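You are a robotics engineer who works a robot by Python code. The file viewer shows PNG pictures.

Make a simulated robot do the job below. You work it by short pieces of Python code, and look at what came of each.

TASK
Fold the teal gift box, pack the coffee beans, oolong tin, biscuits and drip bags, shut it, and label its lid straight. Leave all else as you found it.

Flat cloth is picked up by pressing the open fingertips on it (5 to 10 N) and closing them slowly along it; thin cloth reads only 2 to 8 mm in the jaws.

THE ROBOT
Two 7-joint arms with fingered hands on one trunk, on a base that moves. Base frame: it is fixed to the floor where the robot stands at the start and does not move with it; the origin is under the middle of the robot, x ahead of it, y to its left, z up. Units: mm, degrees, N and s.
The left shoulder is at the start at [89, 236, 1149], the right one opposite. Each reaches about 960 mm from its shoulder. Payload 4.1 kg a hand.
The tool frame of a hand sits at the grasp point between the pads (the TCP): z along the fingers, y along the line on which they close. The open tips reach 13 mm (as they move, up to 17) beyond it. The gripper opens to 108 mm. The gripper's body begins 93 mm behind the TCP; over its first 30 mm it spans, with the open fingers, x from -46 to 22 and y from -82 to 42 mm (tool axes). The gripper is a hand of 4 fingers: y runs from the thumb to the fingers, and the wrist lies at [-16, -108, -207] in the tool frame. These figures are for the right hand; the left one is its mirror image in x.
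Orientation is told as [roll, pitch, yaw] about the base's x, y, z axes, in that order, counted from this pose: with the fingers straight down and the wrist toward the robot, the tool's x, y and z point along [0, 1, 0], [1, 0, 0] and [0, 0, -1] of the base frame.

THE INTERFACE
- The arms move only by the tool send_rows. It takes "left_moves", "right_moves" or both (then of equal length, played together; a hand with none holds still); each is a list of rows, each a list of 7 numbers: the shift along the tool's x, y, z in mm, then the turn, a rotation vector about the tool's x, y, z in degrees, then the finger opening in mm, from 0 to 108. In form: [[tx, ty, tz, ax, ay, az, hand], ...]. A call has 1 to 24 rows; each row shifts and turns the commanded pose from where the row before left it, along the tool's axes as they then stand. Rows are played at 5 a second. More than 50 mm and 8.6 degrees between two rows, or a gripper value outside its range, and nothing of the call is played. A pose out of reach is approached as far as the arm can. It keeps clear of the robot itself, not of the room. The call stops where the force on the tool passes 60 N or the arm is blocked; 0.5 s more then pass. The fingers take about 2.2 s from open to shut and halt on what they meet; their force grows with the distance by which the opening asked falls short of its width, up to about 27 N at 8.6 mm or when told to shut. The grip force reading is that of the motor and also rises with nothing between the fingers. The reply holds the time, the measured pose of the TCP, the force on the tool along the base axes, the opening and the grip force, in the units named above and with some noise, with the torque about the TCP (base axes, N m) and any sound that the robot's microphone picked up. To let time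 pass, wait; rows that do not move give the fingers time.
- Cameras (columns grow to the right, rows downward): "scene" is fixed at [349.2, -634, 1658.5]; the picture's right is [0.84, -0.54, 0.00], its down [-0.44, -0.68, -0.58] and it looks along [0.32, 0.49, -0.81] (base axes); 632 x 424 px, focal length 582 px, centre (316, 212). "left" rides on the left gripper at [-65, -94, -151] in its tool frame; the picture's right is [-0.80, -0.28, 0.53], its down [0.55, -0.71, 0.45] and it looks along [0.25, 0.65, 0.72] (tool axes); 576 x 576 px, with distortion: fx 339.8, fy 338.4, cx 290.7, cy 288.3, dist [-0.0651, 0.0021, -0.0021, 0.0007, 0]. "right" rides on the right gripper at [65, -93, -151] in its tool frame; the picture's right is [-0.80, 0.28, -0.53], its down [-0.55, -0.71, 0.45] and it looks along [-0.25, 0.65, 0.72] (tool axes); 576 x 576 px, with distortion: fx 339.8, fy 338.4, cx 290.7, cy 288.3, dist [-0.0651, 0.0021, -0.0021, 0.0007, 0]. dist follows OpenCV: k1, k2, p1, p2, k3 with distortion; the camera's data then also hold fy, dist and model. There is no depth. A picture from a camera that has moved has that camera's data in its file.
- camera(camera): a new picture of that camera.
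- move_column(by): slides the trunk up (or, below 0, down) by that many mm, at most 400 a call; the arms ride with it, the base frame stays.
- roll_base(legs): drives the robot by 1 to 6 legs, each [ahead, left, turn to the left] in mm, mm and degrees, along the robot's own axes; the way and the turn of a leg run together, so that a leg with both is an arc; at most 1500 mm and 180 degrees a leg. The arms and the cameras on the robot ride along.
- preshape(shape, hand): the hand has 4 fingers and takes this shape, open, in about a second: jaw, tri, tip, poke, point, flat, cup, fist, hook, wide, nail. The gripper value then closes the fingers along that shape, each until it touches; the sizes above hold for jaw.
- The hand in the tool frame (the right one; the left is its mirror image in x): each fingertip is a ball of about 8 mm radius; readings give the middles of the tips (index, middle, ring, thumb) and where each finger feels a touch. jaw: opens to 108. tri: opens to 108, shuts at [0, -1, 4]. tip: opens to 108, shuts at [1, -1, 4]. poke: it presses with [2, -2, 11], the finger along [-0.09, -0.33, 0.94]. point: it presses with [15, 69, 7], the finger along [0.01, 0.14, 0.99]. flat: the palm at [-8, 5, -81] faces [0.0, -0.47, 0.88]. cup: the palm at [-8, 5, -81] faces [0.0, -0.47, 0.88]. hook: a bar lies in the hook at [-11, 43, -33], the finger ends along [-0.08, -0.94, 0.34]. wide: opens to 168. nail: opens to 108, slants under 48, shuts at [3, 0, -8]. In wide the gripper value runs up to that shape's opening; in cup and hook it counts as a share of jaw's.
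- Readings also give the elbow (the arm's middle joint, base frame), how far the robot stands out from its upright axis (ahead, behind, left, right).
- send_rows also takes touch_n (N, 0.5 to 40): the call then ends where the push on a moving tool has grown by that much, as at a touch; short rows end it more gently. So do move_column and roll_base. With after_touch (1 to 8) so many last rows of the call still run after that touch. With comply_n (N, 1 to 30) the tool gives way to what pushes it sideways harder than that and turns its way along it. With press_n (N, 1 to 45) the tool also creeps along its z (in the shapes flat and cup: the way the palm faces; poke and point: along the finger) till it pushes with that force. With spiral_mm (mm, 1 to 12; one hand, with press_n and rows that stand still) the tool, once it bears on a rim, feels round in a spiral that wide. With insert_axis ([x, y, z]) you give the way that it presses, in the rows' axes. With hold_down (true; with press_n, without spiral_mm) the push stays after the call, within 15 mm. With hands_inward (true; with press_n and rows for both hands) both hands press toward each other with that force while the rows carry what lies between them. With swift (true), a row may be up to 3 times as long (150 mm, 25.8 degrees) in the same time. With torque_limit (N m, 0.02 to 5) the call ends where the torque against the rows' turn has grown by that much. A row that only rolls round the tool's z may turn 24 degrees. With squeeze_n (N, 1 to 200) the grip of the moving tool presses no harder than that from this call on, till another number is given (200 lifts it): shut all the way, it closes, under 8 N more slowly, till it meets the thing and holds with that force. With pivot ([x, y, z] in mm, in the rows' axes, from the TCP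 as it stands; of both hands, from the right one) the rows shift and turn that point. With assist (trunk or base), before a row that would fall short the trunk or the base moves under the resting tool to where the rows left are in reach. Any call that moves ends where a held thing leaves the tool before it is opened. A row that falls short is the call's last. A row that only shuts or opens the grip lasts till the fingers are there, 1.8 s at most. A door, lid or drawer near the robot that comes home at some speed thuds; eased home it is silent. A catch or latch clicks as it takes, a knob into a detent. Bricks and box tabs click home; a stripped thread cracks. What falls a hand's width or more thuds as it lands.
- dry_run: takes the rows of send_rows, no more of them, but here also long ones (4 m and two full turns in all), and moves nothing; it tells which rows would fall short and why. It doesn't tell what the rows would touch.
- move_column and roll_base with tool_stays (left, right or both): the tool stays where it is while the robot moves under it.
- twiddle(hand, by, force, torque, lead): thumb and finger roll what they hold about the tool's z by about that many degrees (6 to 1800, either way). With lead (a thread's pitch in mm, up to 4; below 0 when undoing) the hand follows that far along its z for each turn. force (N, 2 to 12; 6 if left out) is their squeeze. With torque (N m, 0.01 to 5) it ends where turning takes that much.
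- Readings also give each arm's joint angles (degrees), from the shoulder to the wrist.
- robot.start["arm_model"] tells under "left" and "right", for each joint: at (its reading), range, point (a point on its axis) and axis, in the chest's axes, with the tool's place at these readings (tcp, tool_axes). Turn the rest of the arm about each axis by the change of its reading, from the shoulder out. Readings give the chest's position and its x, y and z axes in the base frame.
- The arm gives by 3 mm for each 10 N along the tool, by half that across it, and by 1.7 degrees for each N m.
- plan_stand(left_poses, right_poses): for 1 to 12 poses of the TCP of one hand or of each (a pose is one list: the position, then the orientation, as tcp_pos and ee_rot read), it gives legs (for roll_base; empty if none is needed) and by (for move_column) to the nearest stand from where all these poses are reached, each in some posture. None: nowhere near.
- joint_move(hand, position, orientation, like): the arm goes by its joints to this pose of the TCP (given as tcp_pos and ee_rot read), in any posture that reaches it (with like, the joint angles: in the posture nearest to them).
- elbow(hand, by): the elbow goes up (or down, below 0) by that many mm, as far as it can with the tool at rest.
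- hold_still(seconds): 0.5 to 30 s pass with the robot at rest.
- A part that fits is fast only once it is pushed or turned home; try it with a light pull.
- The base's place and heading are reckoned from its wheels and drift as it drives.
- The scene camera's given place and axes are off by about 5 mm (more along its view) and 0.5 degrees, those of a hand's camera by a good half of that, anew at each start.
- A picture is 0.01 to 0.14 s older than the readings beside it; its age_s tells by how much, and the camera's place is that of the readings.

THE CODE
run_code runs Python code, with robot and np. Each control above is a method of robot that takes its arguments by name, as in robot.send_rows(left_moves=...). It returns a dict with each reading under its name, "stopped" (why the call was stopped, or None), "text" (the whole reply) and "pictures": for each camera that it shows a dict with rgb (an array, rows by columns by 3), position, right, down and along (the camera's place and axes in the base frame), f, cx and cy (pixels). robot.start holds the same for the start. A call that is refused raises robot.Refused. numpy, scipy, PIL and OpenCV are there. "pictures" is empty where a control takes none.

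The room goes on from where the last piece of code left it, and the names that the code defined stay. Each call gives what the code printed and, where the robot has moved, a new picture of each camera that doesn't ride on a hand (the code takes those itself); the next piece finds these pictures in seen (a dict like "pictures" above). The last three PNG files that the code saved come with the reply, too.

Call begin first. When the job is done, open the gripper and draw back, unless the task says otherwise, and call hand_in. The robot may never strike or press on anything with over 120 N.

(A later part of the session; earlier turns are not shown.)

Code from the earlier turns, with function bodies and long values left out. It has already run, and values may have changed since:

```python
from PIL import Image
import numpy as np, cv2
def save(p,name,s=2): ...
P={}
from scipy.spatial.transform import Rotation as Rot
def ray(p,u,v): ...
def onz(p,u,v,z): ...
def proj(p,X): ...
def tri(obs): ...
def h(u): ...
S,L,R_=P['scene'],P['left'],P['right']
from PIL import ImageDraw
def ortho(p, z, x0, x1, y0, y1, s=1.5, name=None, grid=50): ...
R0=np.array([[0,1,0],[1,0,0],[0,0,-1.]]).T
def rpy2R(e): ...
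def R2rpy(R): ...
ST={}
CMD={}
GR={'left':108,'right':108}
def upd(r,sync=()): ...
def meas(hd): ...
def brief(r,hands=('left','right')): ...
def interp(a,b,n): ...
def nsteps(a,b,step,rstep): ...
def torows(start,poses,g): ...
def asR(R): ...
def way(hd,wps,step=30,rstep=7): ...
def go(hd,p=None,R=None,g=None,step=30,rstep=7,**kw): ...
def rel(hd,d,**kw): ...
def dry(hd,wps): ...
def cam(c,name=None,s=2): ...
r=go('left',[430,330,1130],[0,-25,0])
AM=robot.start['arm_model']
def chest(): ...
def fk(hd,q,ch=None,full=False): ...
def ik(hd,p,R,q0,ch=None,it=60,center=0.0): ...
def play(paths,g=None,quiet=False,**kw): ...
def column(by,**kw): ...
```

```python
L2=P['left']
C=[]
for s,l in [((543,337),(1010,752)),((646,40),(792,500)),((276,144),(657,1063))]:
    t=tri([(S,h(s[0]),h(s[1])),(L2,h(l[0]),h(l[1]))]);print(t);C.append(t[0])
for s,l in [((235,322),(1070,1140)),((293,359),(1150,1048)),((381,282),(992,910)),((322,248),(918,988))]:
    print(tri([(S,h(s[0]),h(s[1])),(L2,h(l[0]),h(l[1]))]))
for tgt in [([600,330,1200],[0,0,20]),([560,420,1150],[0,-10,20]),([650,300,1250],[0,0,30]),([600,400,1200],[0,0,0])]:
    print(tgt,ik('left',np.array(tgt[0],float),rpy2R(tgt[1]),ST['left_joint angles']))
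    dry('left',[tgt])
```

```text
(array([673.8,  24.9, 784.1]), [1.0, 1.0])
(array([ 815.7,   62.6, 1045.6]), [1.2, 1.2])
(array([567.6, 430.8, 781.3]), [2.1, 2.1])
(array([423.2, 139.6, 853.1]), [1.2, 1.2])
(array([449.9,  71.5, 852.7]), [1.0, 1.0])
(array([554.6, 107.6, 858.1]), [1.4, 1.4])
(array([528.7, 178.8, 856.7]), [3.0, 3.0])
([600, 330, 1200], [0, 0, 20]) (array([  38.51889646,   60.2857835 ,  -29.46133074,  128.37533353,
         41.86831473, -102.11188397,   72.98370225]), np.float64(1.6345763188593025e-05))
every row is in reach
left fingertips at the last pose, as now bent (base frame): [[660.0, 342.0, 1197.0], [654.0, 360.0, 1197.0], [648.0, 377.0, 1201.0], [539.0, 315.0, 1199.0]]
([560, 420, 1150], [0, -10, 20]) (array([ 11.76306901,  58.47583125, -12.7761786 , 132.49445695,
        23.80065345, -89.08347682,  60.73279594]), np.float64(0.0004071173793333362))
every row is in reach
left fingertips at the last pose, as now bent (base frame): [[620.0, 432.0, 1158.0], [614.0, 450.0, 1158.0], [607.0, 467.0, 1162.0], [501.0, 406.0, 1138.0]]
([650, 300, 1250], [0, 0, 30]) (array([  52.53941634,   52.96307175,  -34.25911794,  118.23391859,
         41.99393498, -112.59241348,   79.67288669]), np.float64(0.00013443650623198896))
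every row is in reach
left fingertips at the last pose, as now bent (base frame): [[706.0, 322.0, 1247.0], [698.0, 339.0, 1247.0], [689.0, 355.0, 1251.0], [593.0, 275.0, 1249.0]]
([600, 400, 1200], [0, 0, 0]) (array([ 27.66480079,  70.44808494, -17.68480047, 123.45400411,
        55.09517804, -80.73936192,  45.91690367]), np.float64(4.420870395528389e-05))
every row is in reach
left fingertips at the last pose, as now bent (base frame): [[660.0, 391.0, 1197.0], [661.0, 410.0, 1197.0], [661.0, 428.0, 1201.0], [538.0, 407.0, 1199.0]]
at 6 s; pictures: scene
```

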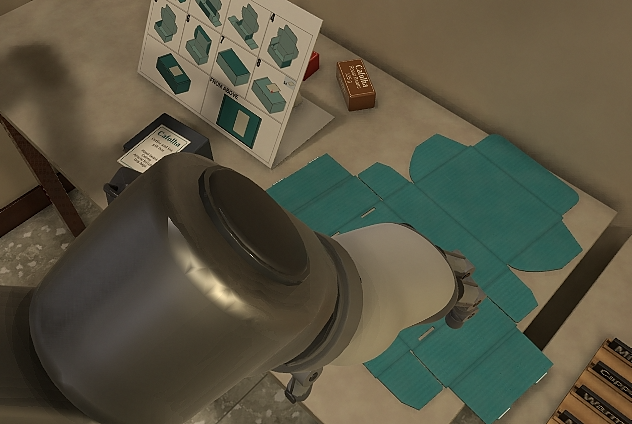

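```python
def campose(hd,p,R):
    m=1 if hd=='right' else -1
    d=dict(P[hd]); 
    d['position']=p+R@np.array([65*m,-93.5,-151]); d['right']=R@np.array([-.7978,.2838*m,-.532*m]); d['down']=R@np.array([-.549*m,-.706,.447]); d['along']=R@np.array([-.2488*m,.6487,.719]); return d
c0=C[2]+(C[1]-C[0]); ex=C[0]-C[2]; ey=C[0]-C[1]
def rect(p,o,ex,ey,W,H,name):
    a,b=np.meshgrid((np.arange(W)+.5)/W,(np.arange(H)+.5)/H)
    uv=proj(p,o+a.reshape(-1,1)*ex+b.reshape(-1,1)*ey).astype(np.float32)
    Image.fromarray(cv2.remap(p['rgb'],uv[:,0].reshape(H,W),uv[:,1].reshape(H,W),cv2.INTER_CUBIC)).save(name)
for tgt in [([560,400,1080],[0,5,25]),([540,420,1080],[0,-15,35]),([520,430,1060],[0,-20,40]),([520,480,1060],[0,-25,40])]:
    print(tgt,proj(campose('left',np.array(tgt[0],float),rpy2R(tgt[1])),[c0,C[1],C[0],C[2]]).round(),ik('left',np.array(tgt[0],float),rpy2R(tgt[1]),ST['left_joint angles']))
dry('left',[([560,420,1200],[0,-10,25]),([530,430,1080],[0,-15,40])])
```

```text
([560, 400, 1080], [0, 5, 25]) [[255. 211.]
 [755. -66.]
 [768. 265.]
 [388. 404.]] (array([ 18.05968568,  58.83927069, -22.97571888, 124.70440115,
        33.66517541, -92.63017598,  68.32722442]), np.float64(4.8582530804809005e-05))
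([540, 420, 1080], [0, -15, 35]) [[339. 220.]
 [899. -42.]
 [909. 358.]
 [452. 467.]] (array([  9.30243414,  58.87241472, -29.71677758, 130.57928577,
         2.94935192, -91.5751994 ,  82.98418416]), np.float64(3.009387654533976e-06))
([520, 430, 1060], [0, -20, 40]) [[  367.   194.]
 [ 4674. -2072.]
 [ 2783.   596.]
 [  474.   468.]] (array([  5.10239425,  56.84600015, -32.58265712, 129.77819437,
        -8.4747407 , -92.86309821,  87.90433176]), np.float64(2.906996996758432e-05))
([520, 480, 1060], [0, -25, 40]) [[ 4.240000e+02  1.880000e+02]
 [ 9.684740e+05 -4.921260e+05]
 [ 5.196884e+06  6.276450e+05]
 [ 5.450000e+02  5.060000e+02]] (array([ -3.1710814 ,  53.53079388, -22.1686949 , 125.75909777,
       -14.68920518, -82.70128458,  82.06687128]), np.float64(0.0008777869434200027))
every row is in reach
left fingertips at the last pose, as now bent (base frame): [[581.0, 461.0, 1093.0], [570.0, 476.0, 1093.0], [557.0, 490.0, 1097.0], [480.0, 397.0, 1063.0]]
at 6 s; pictures: scene
```

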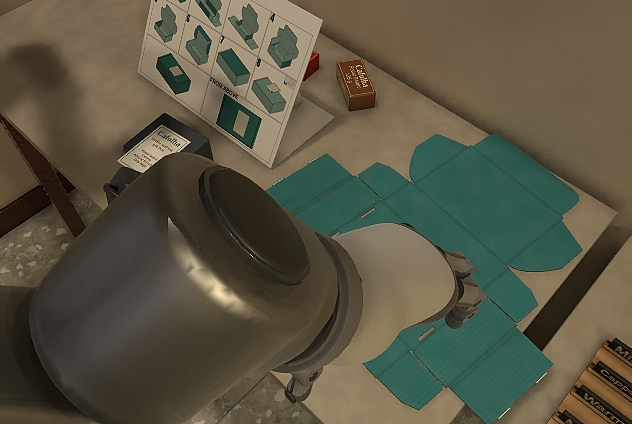

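```python
play({'left':way('left',[([560,420,1200],[0,-10,20]),([545,400,1080],[0,-8,15])])})
p=cam('left')
rect(p,c0,ex,ey,1260,900,'card.png')
rect(L2,c0,ex,ey,1260,900,'card2.png')
```

```text
t=6.9 stop=None
  left p=[544.3, 186.4, 1283.8] r=[0.0, -7.4, 2.0] F=[-0.1, -0.1, -0.3] w=107.6 gf=0.1
  > left hand out of reach, approached as far as the arm can: row 2 (row 2: joint 4, 6 at its end (1 is at the shoulder); short by 28.0 mm and 2.0 degrees)
  > left joints allow a turn about the tool's z of: [260.0, 0.0]
at 7 s; pictures: scene, left.png, card.png, card2.png
```

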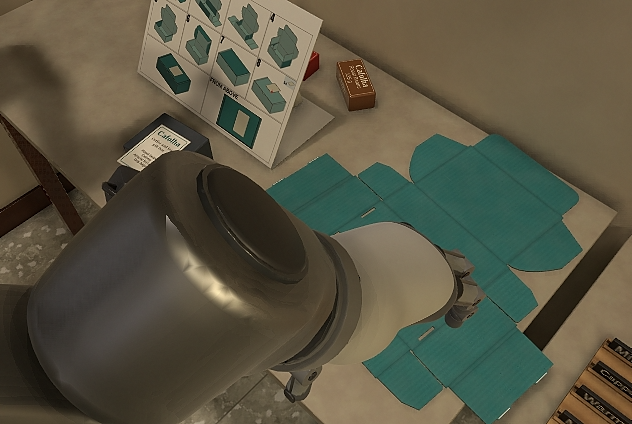

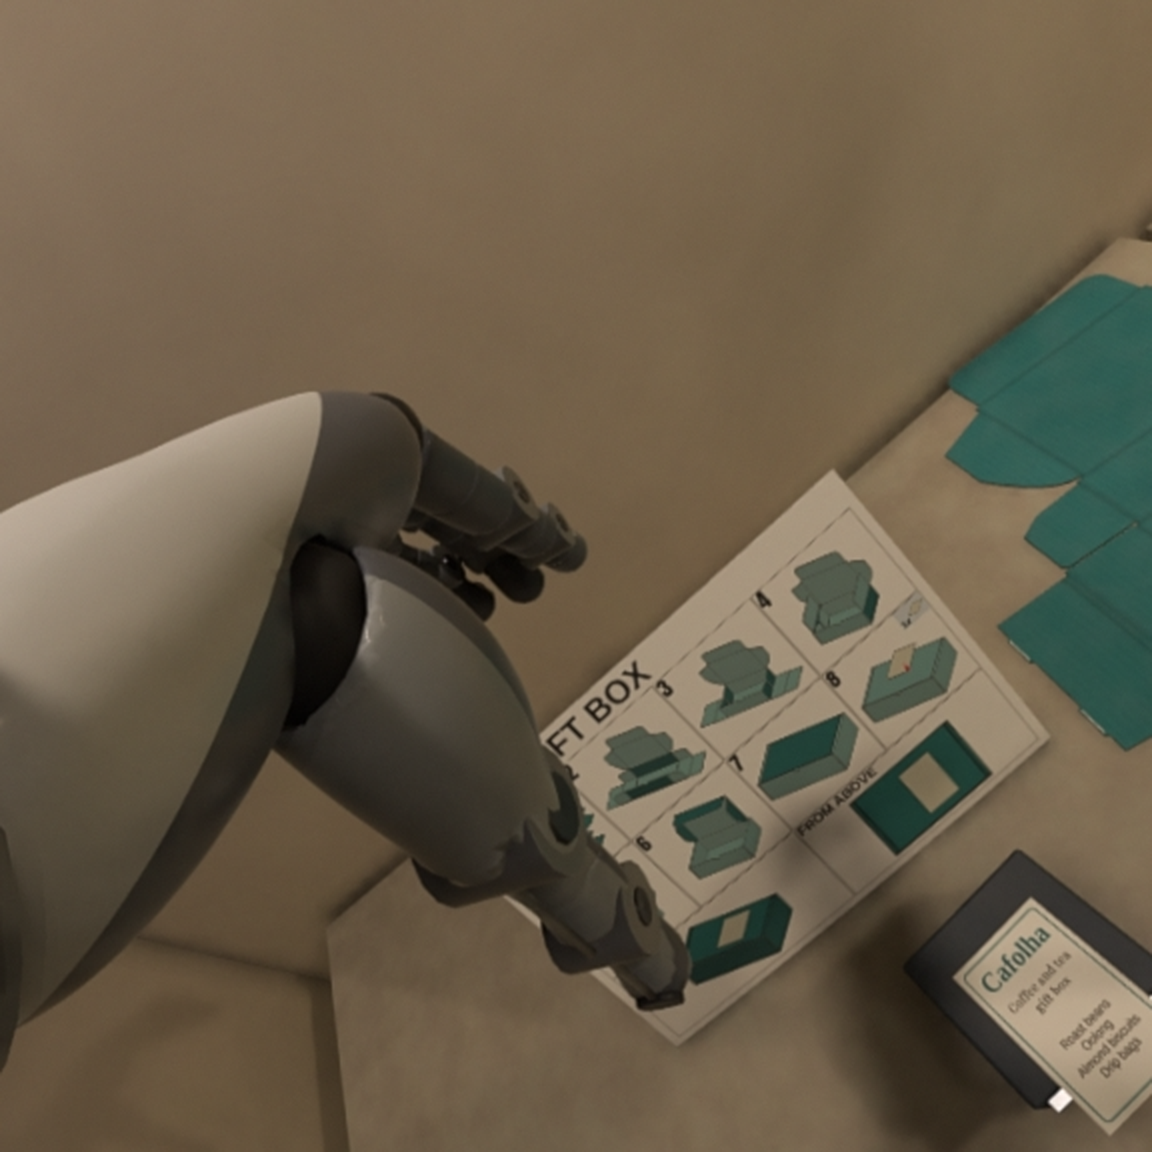

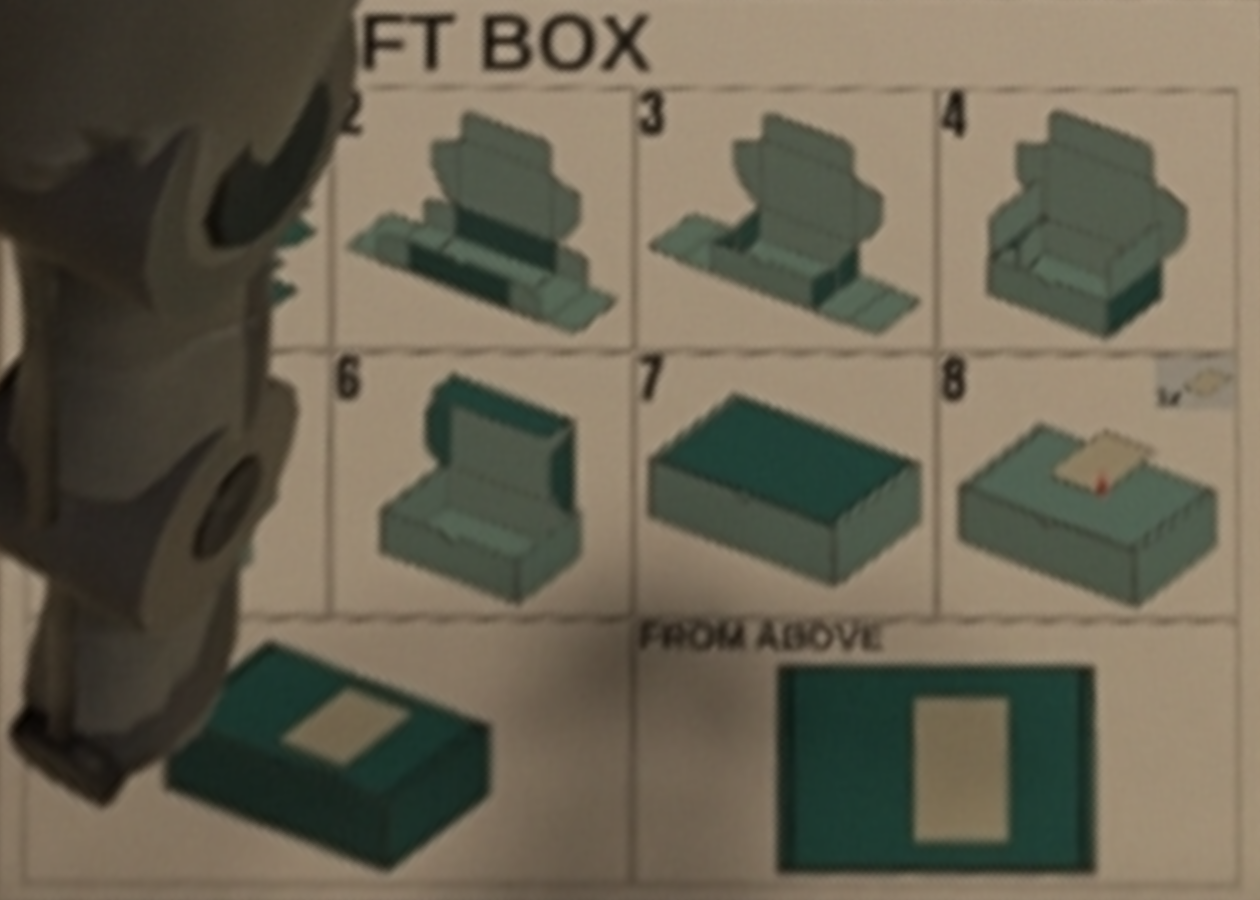

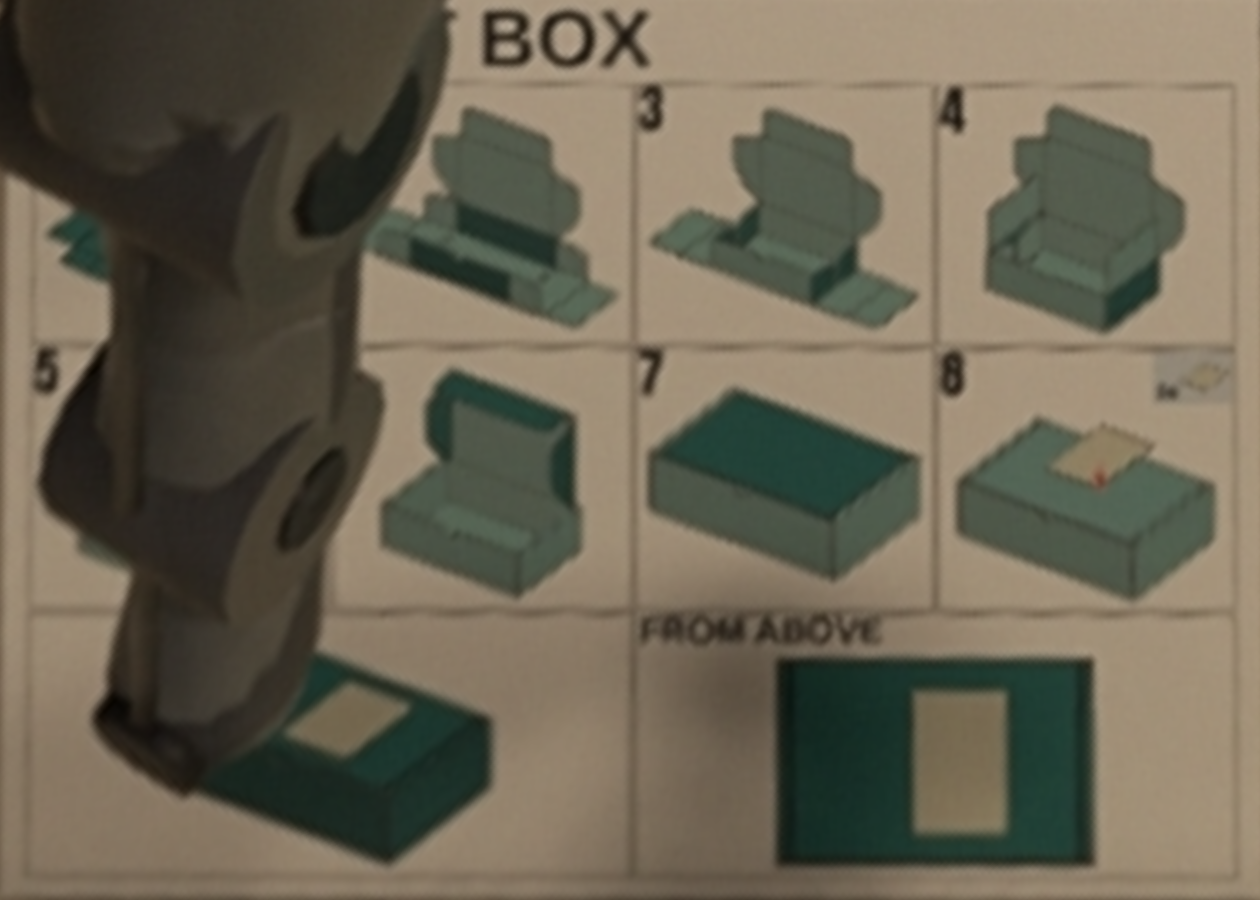

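```python
r=play({'left':way('left',[([620,200,1280],[0,0,0]),([620,400,1220],[0,0,10]),([560,410,1090],[0,-8,15])])})
p=cam('left')
rect(p,c0,ex,ey,1260,900,'card.png')
print(ST['left_joint angles'])
```

```text
t=11.0 stop=None
  left p=[564.6, 407.9, 1092.9] r=[-0.2, -8.2, 14.7] F=[0.5, 0.3, -0.2] w=107.5 gf=0.0
  > left joints allow a turn about the tool's z of: [250.0, -50.0]
[12.1, 70.1, -28.8, 129.1, 22.6, -71.8, 71.5]
at 11 s; pictures: scene, left.png, card.png
```

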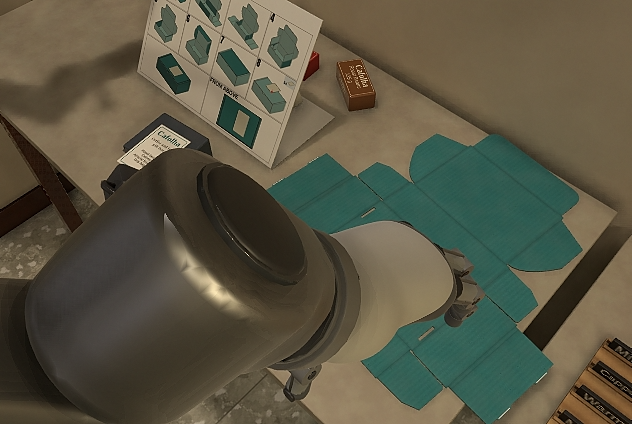

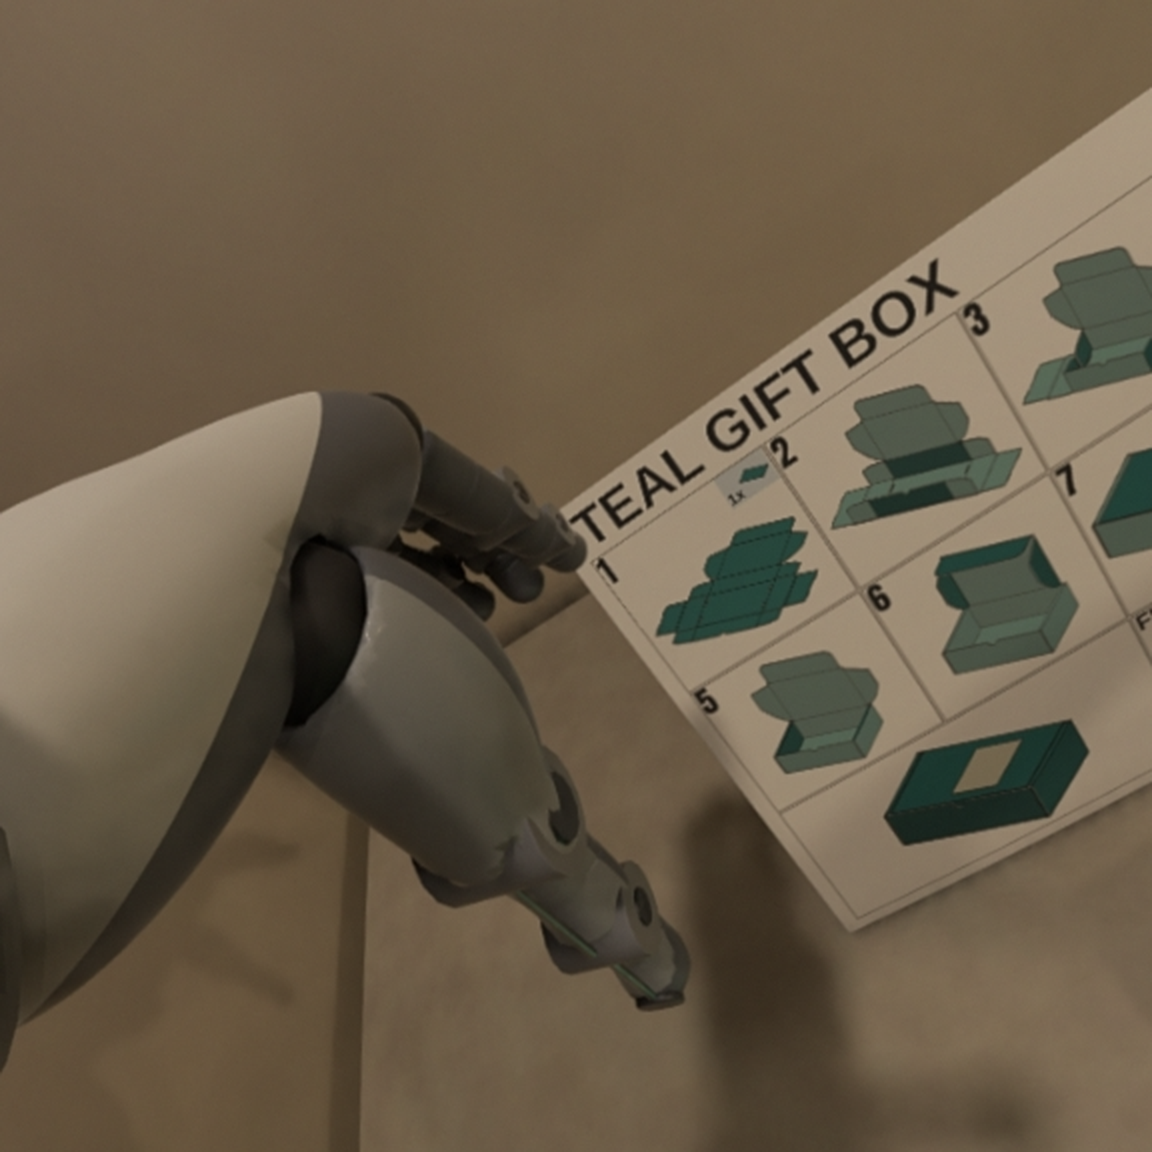

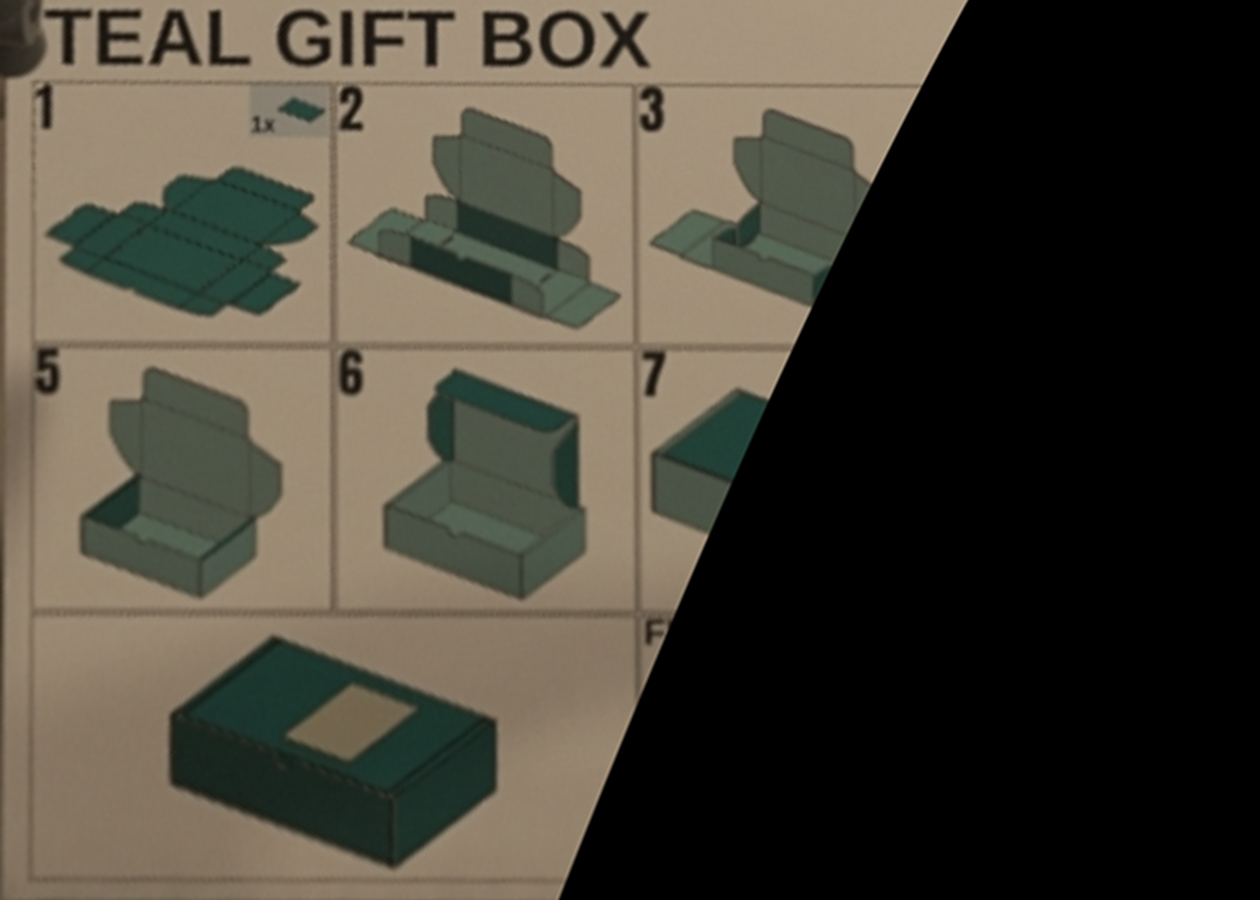

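```python
w=[([600,400,1230],[0,0,10]),([780,380,1230],[0,28,0])]
r=dry('left',w)
if 'every row' in r['text']:
    r=play({'left':way('left',w)})
    p=cam('left'); G1=p
print(ST['left_joint angles'])
```

```text
every row is in reach
left fingertips at the last pose, as now bent (base frame): [[835.0, 369.0, 1200.0], [836.0, 388.0, 1200.0], [838.0, 406.0, 1203.0], [728.0, 385.0, 1259.0]]
t=14.5 stop=None
  left p=[784.1, 378.6, 1230.6] r=[0.2, 27.7, 0.1] F=[0.2, 0.6, 0.1] w=107.5 gf=0.0
  > left joints allow a turn about the tool's z of: [10.0, -50.0]
[77.8, 42.8, -46.4, 46.3, 69.0, -94.8, 15.0]
at 14 s; pictures: scene, left.png
```

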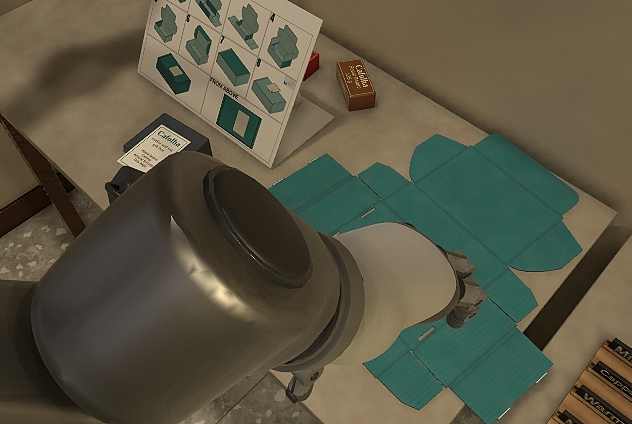

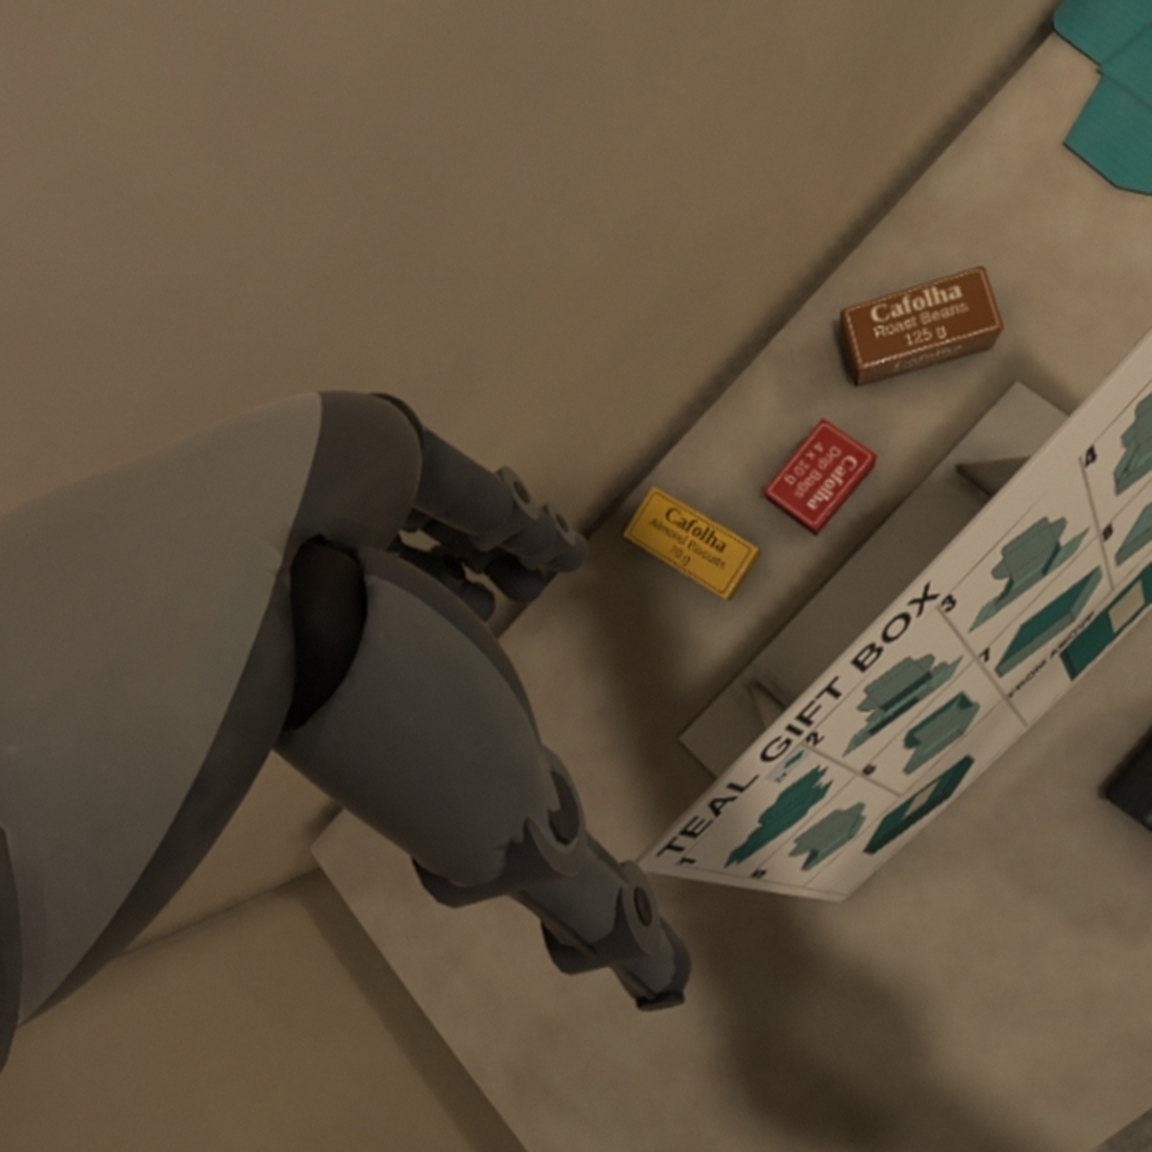

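```python
w=[([830,180,1180],[0,22,0])]
r=dry('left',w)
if 'every row' in r['text']:
    r=play({'left':way('left',w)})
    p=cam('left'); G2=p
print(ST['left_joint angles'])
ortho(G1,830,600,1100,-50,550,2,'o1.png')
ortho(G2,830,600,1100,-50,550,2,'o2.png')
```

```text
every row is in reach
left fingertips at the last pose, as now bent (base frame): [[888.0, 169.0, 1156.0], [889.0, 188.0, 1155.0], [891.0, 206.0, 1159.0], [776.0, 185.0, 1203.0]]
t=16.5 stop=None
  left p=[835.0, 177.7, 1180.5] r=[0.3, 21.9, 0.2] F=[-1.1, -0.9, 0.4] w=107.5 gf=0.1
  > left joints allow a turn about the tool's z of: [20.0, -30.0]
[81.0, 24.7, -52.3, 41.3, 63.6, -84.5, 28.8]
at 16 s; pictures: scene, left.png, o1.png, o2.png
```

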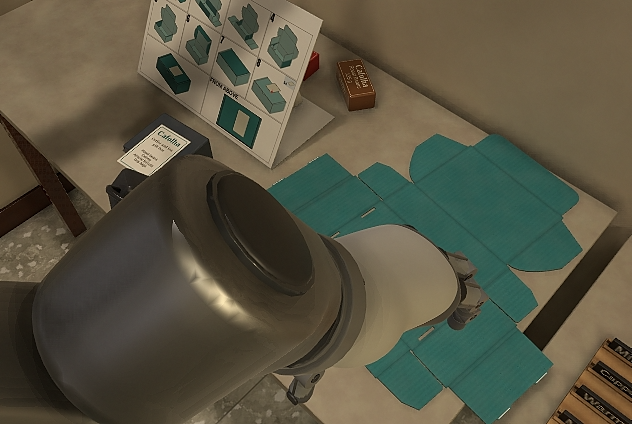

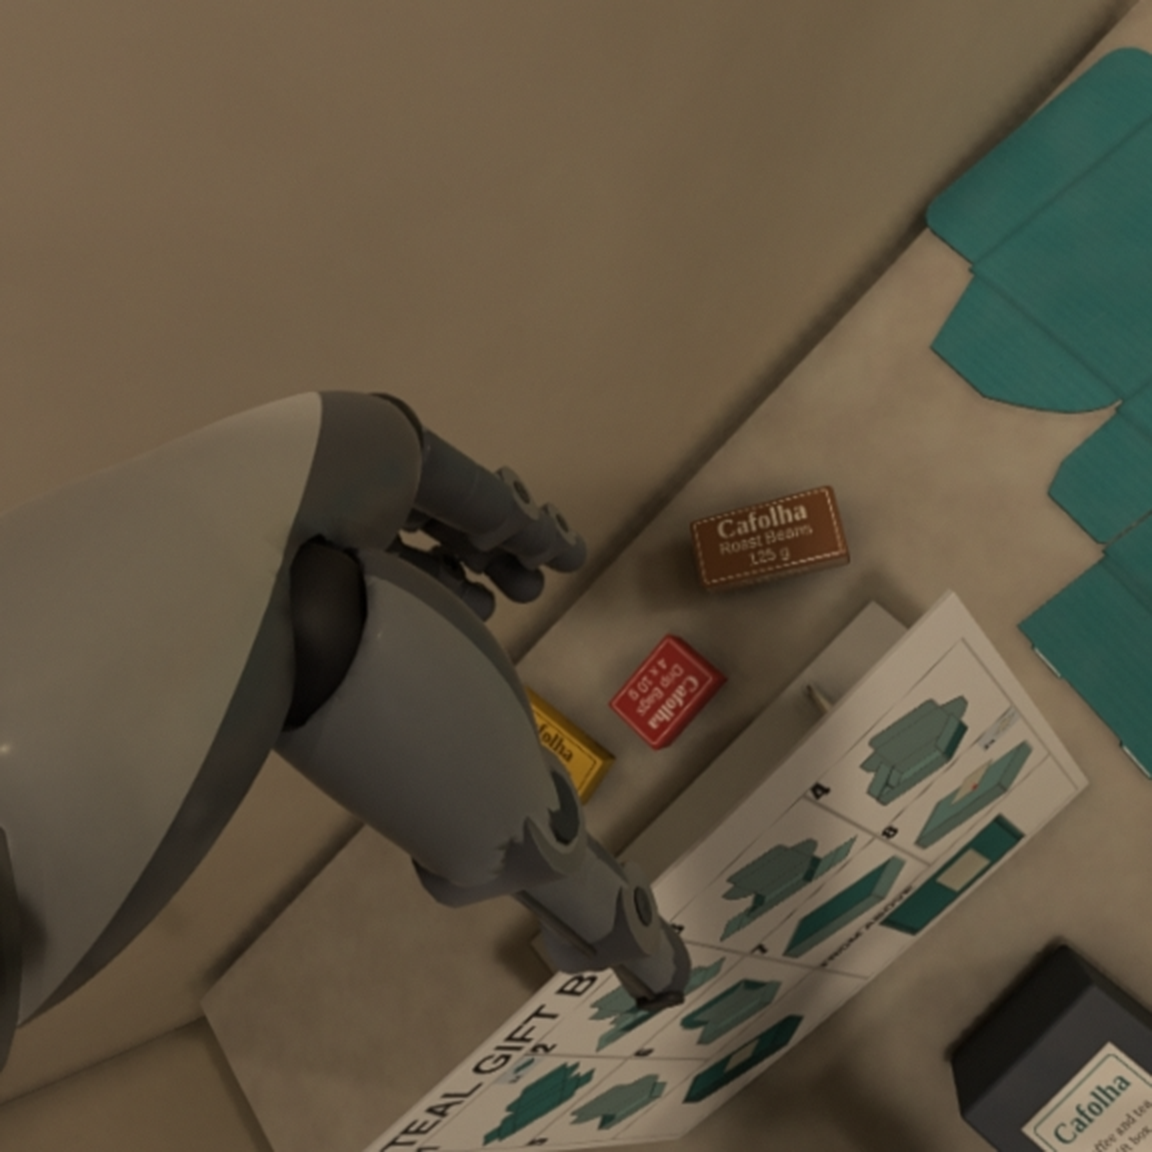

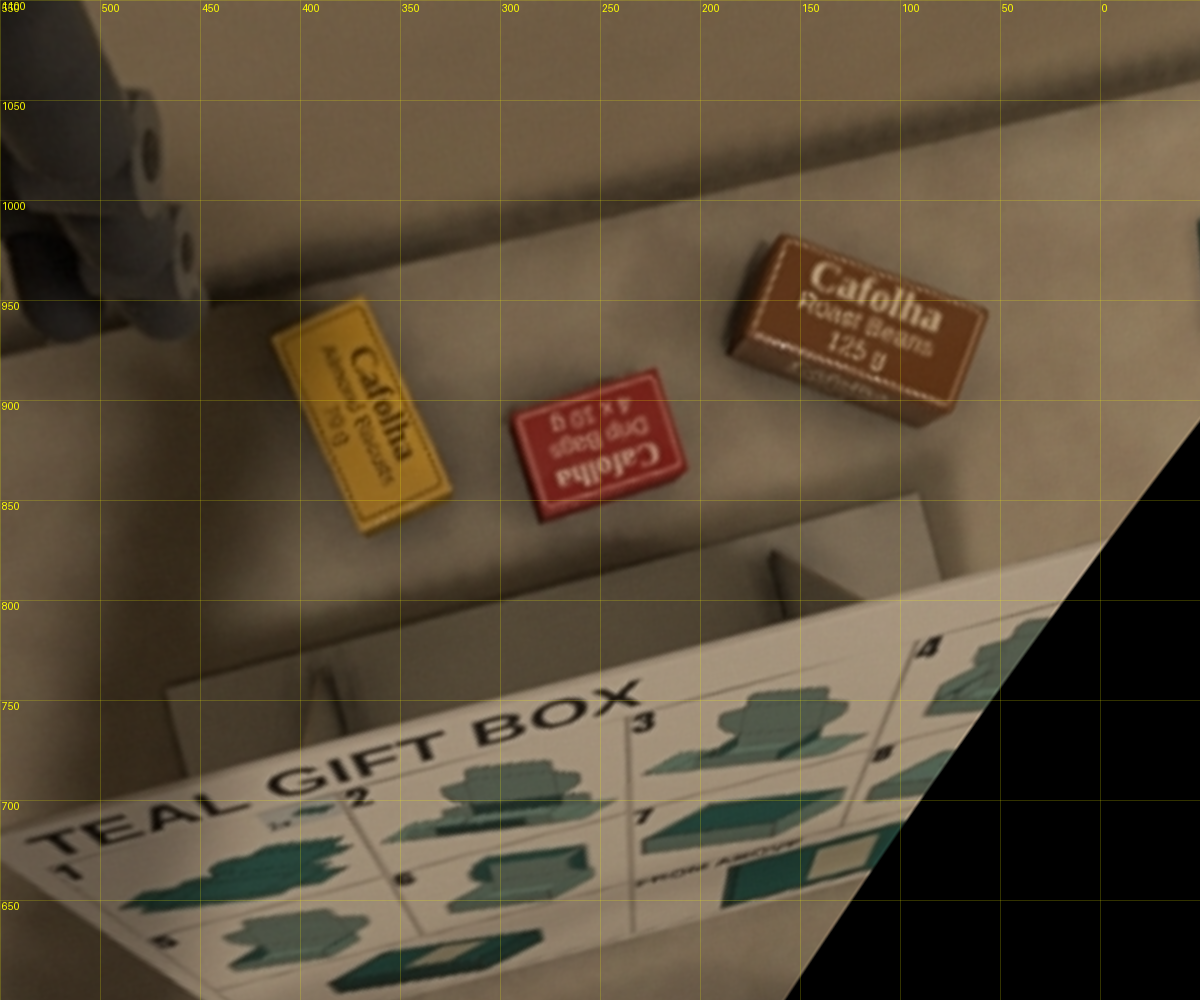

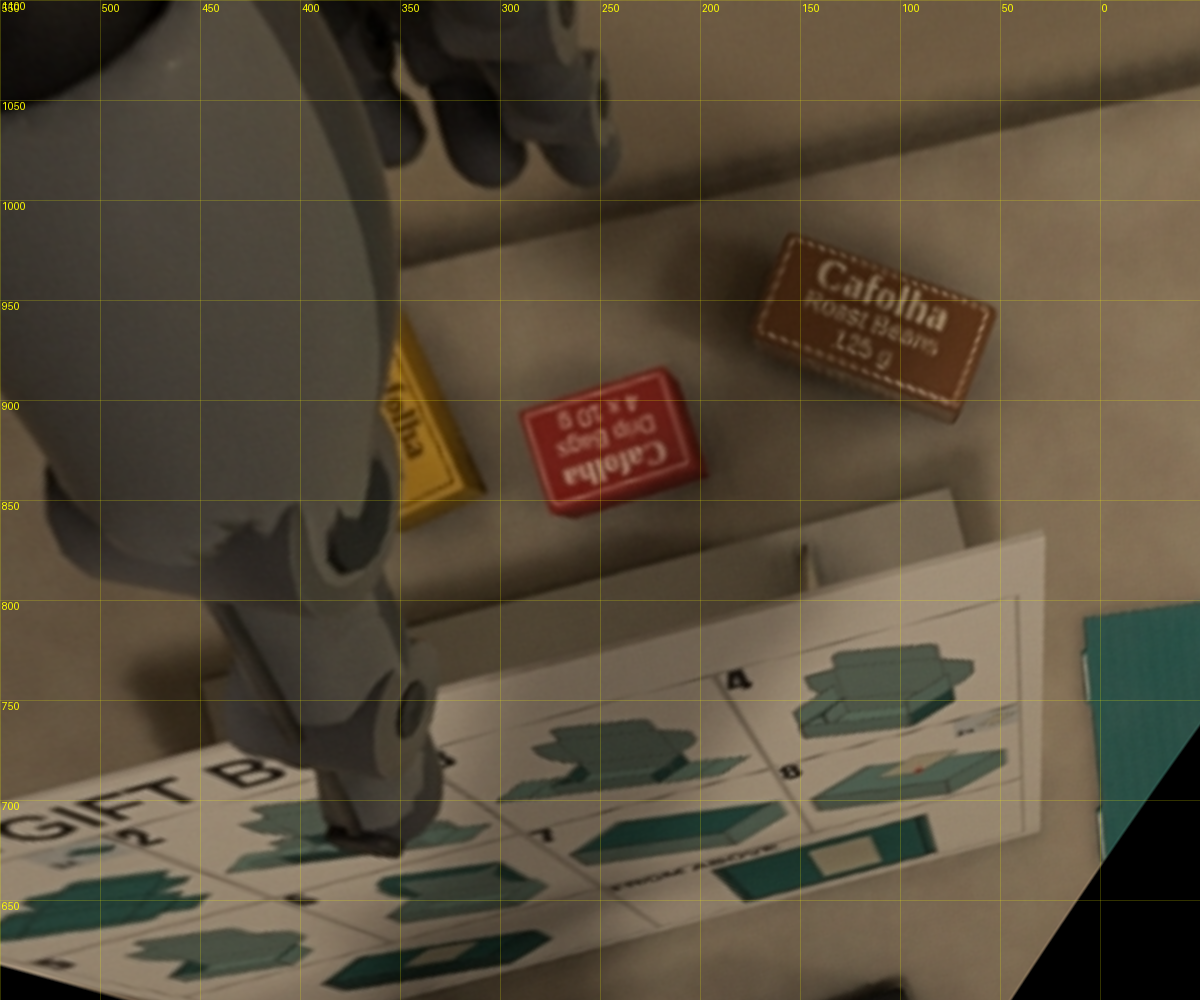

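```python
def T2(a,pa,b,pb): return tri([(a,h(pa[0]),h(pa[1])),(b,h(pb[0]),h(pb[1]))])
print('beans');
for a,b in [((838,310),(690,521)),((984,266),(832,486)),((1003,326),(849,556)),((858,371),(708,589))]: print(T2(G1,a,G2,b))
print('drip')
for a,b in [((824,419),(668,636)),((874,456),(720,675)),((816,528),(657,747)),((765,490),(610,705))]: print(T2(G1,a,G2,b))
print('bisc')
for a,b in [((758,549),(608,762))]: print(T2(G1,a,G2,b))
print('table corner',T2(G1,(311,848),G2,(201,1001)), onz(R_,h(462),h(804),783), onz(S,h(1234),h(423),783))
print('legs',onz(R_,h(215),h(868),0),onz(S,h(160),h(470),0),onz(R_,h(812),h(928),0), onz(P['right'],h(200),h(885),0))
print('wall foot',onz(G1,h(300),h(885),0),onz(G2,h(190),h(1025),0),onz(G2,h(0),h(1108),0))
print('base',onz(S,h(100),h(675),300),onz(S,h(260),h(708),300))
print('2nd table',onz(R_,h(595),h(277),783),onz(R_,h(526),h(693),783))
```

```text
beans
(array([990.9, 156.1, 812.4]), [0.2, 0.2])
(array([947.2,  49.5, 817.3]), [0.1, 0.1])
(array([894.8,  70.4, 822.7]), [1.6, 1.6])
(array([934.9, 173.9, 812.6]), [1.5, 1.5])
drip
(array([916.4, 220.2, 822. ]), [0.0, 0.0])
(array([870. , 203.3, 804.9]), [0.0, 0.0])
(array([844.9, 275.8, 815.8]), [0.4, 0.4])
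(array([893.9, 292.1, 821.7]), [0.4, 0.4])
bisc
(array([857.1, 324.7, 802.7]), [1.0, 1.0])
table corner (array([849.9, 920. , 780.5]), [0.7, 0.7]) [ 524.67593315 -562.45475062  783.        ] [1156.34633542 -411.18268496  783.        ]
legs [ 548.16847327 -489.94605345    0.        ] [267.32476775 716.39215824   0.        ] [  940.651022   -1686.59989144     0.        ] [ 545.50620535 -491.93933622    0.        ]
wall foot [ 878.70295969 1762.16455964    0.        ] [ 870.85835058 2095.34421718    0.        ] [ 909.07860826 3204.1282331     0.        ]
base [114.10253364 218.46712671 300.        ] [264.09909048  69.97889107 300.        ]
2nd table [1121.37576187 -458.99384762  783.        ] [ 613.54582914 -573.02229129  783.        ]
at 16 s; pictures: none, as the robot has not moved
```

```python
r=play({'left':way('left',[([620,150,1250],[0,0,-25])])})
def margin(hd,q):
    rg=np.array(AM[hd]['range']); return np.minimum(q-rg[:,0],rg[:,1]-q)
def allik(hd,p,R,ch=None,n=40,seed=0):
    rg=np.array(AM[hd]['range']);rs=np.random.RandomState(seed);out=[]
    for k in range(n):
        q,e=ik(hd,np.array(p,float),asR(R),rs.uniform(rg[:,0],rg[:,1]),ch)
        if e<3e-3: out.append((margin(hd,q).min(),q,fk(hd,q,ch,True)[2][3]))
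    out.sort(key=lambda x:-x[0]);return out
np.set_printoptions(precision=1,suppress=True,linewidth=160)
print(ST['left_joint angles'],ST['right_joint angles'])
for hd,p,e in [('right',[550,-200,1150],[0,0,25]),('left',[550,200,1150],[0,0,-25]),('right',[550,-100,1050],[0,0,90]),('right',[550,-100,1050],[0,0,0])]:
    print(hd,p,e)
    for o in allik(hd,p,e,n=20)[:5]: print('  ',round(o[0]),o[1],o[2])
```

```text
t=19.1 stop=None
  left p=[620.2, 148.1, 1251.5] r=[0.1, 0.0, -24.9] F=[0.2, -0.3, 0.0] w=107.5 gf=0.1
  > left joints allow a turn about the tool's z of: [210.0, -120.0]
[54.7, 49.1, -35.4, 124.6, 56.6, -91.3, 45.0] [-0.6, 145.6, -39.2, 129.0, 49.6, 3.0, 80.1]
right [550, -200, 1150] [0, 0, 25]
   25 [ 110.1   69.7 -121.7  117.6 -116.2   29.4 -117.6] [ 334.8 -483.8 1570. ]
   7 [  31.3   43.8   -9.8  118.  -128.    92.7 -164.7] [ 286.6 -479.7 1174.5]
   2 [  29.5   37.3   -4.1  118.4 -131.8   98.3 -169.9] [ 285.4 -450.5 1145. ]
   0 [ 121.5  -22.5  136.9  118.   -56.3  -78.6 -102.5] [ 363.1   30.3 1487.8]
   0 [  29.1   35.1   -2.2  118.6 -133.3  100.  -171.7] [ 285.  -439.8 1135.9]
left [550, 200, 1150] [0, 0, -25]
   25 [ 110.1   69.6 -121.7  117.6 -116.1   29.4 -117.7] [ 334.8  483.8 1569.8]
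   9 [ 30.8  47.2 -27.1 135.4  44.7 -91.2  37.6] [ 278.4  490.9 1179.6]
   7 [  31.3   43.8   -9.9  118.  -127.9   92.7 -164.7] [ 286.8  479.7 1174.5]
   2 [  29.6   37.3   -4.1  118.4 -131.9   98.3 -169.9] [ 285.6  450.4 1144.8]
   1 [ 122.1  -21.9  137.9  117.9  -56.6  -77.8 -103.1] [ 363.5  -28.3 1492.6]
right [550, -100, 1050] [0, 0, 90]
   14 [  96.8   50.9 -132.6  103.     0.7   17.6   72.7] [ 422.9 -411.2 1486.3]
   7 [ 111.9   35.3 -140.3   96.4 -151.7  -24.2 -115.2] [ 442.3 -291.8 1557. ]
   2 [ 113.5   32.  -145.3   94.4 -141.4  -27.9 -123.1] [ 443.6 -269.8 1561.7]
   1 [ 110.1   38.4 -135.6   98.7 -163.2  -21.  -105.8] [ 440.5 -312.1 1551.2]
   1 [  28.3    6.9   -7.1  111.2   53.7 -114.2  -44.3] [ 285.9 -262.9 1067.4]
right [550, -100, 1050] [0, 0, 0]
   26 [ 105.3   38.2 -120.8  114.6 -133.9   54.4  -59.1] [ 449.1 -313.8 1525.7]
   15 [  45.7   41.4  -46.9  117.4 -149.4   92.3 -115.1] [ 357.  -436.9 1210.4]
   15 [  31.9   29.7  -50.4  125.3   11.6 -100.5   65.5] [ 298.4 -387.2 1111.8]
   13 [  16.6   -4.8  -23.7  119.1  -15.  -101.8   22.2] [ 203.6 -187.8 1030.5]
   2 [ 14.4 -20.9 -12.4 116.7 -26.1 -96.2   4.6] [ 179.2  -91.4 1050. ]
at 19 s; pictures: scene
```

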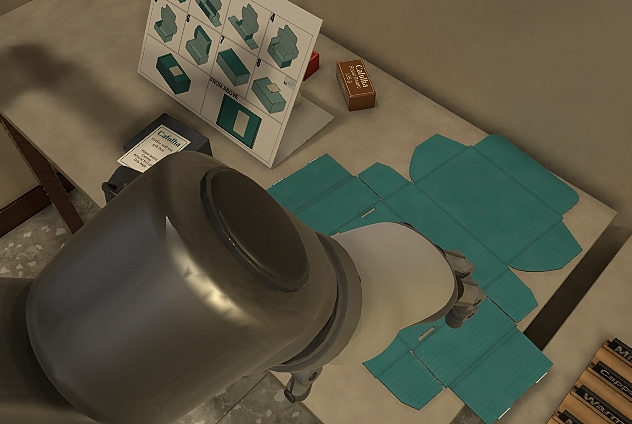

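```python
w=[([600,-250,1230],[0,0,20])]
r=dry('right',w)
if 'every row' in r['text']:
    r=play({'right':way('right',w)})
print(ST['right_joint angles'],ST['right_elbow'])
r=upd(robot.elbow(hand='right',by=-250),('right',));brief(r)
print(ST['right_joint angles'],ST['right_elbow'])
```

```text
every row is in reach
right fingertips at the last pose, as now bent (base frame): [[653.0, -220.0, 1227.0], [660.0, -237.0, 1227.0], [666.0, -254.0, 1231.0], [544.0, -276.0, 1229.0]]
t=21.6 stop=None
  right p=[601.6, -248.8, 1231.1] r=[-0.1, -0.1, 20.1] F=[0.3, -0.5, 0.0] w=107.5 gf=0.0
  > right joints allow a turn about the tool's z of: [40.0, -10.0]
[-48.6, 145.5, 34.1, 123.2, 59.1, -20.8, 76.0] [260.5, -471.8, 1622.6]
t=22.7 stop=None
  left p=[621.6, 149.2, 1252.7] r=[0.1, 0.0, -24.9] F=[-0.5, 0.0, -0.1] w=107.5 gf=0.1
  right p=[601.5, -249.9, 1230.1] r=[-0.1, -0.1, 20.1] F=[0.3, 0.2, 0.6] w=107.5 gf=0.0
  > right hand out of reach, approached as far as the arm can: row 1
[-63.4, 138.8, 55.0, 123.0, 65.3, -33.1, 64.6] [257.0, -509.2, 1572.4]
at 23 s; pictures: scene
```

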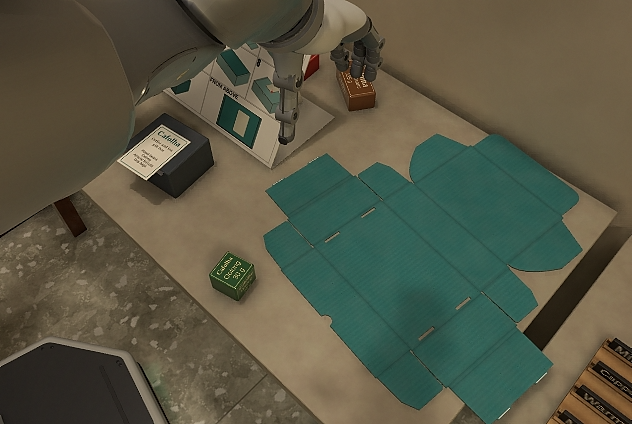

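```python
def jmove(hd,p,R,like=None):
    e=R2rpy(asR(R)); kw={} if like is None else {'like':[float(x) for x in like]}
    r=upd(robot.joint_move(hand=hd,position=[float(x) for x in p],orientation=[float(x) for x in e],**kw),(hd,)); brief(r,(hd,)); print(ST[hd+'_joint angles'],ST[hd+'_elbow']); return r
try:
    jmove('right',[600,-250,1250],[0,0,25],[50,55,-35,124,56,-88,45])
except robot.Refused as e: print(e)
```

```text
t=27.4 stop=None
  right p=[600.0, -250.4, 1250.9] r=[0.2, -0.1, 24.9] F=[0.7, 0.6, 0.5] w=107.5 gf=0.0
[45.9, 64.2, -27.6, 128.2, 65.7, -82.8, 38.2] [304.0, -544.6, 1310.9]
at 27 s; pictures: scene
```

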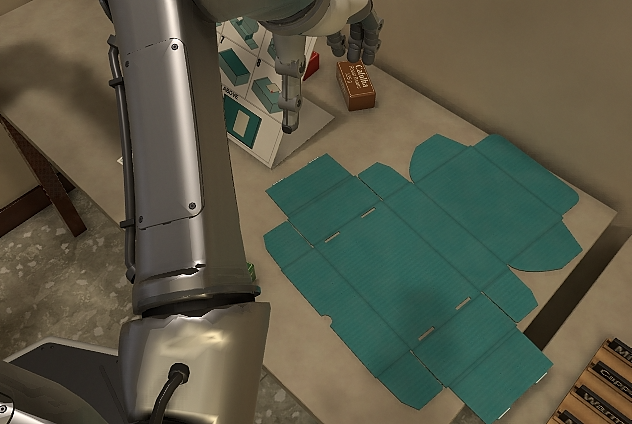

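```python
column(-100)
def drive(legs,**kw):
    r=upd(robot.roll_base(legs=legs,**kw),('left','right'));brief(r);print(ST['robot x, y, heading'],ST['chest position']);return r
drive([[0,0,13.3],[-5,-445,0]])
cam('left');cam('right')
```

```text
t=29.1 stop=None
  left p=[621.3, 148.1, 1153.7] r=[0.1, 0.0, -24.9] F=[0.2, -0.3, 1.5] w=107.5 gf=0.1
  right p=[599.3, -249.2, 1150.1] r=[0.2, -0.1, 24.9] F=[0.2, -0.2, -0.3] w=107.5 gf=0.0
t=33.1 stop=None
  left p=[668.6, -165.1, 1151.8] r=[0.2, 0.1, -12.7] F=[0.5, -1.2, -0.4] w=107.5 gf=0.0
  right p=[734.0, -559.5, 1149.4] r=[0.1, -0.1, 37.3] F=[0.7, 0.3, 0.1] w=107.5 gf=0.1
[98.3, -447.9, 12.5] [100.7, -443.7, 1287.3]
at 33 s; pictures: scene, left.png, right.png
```

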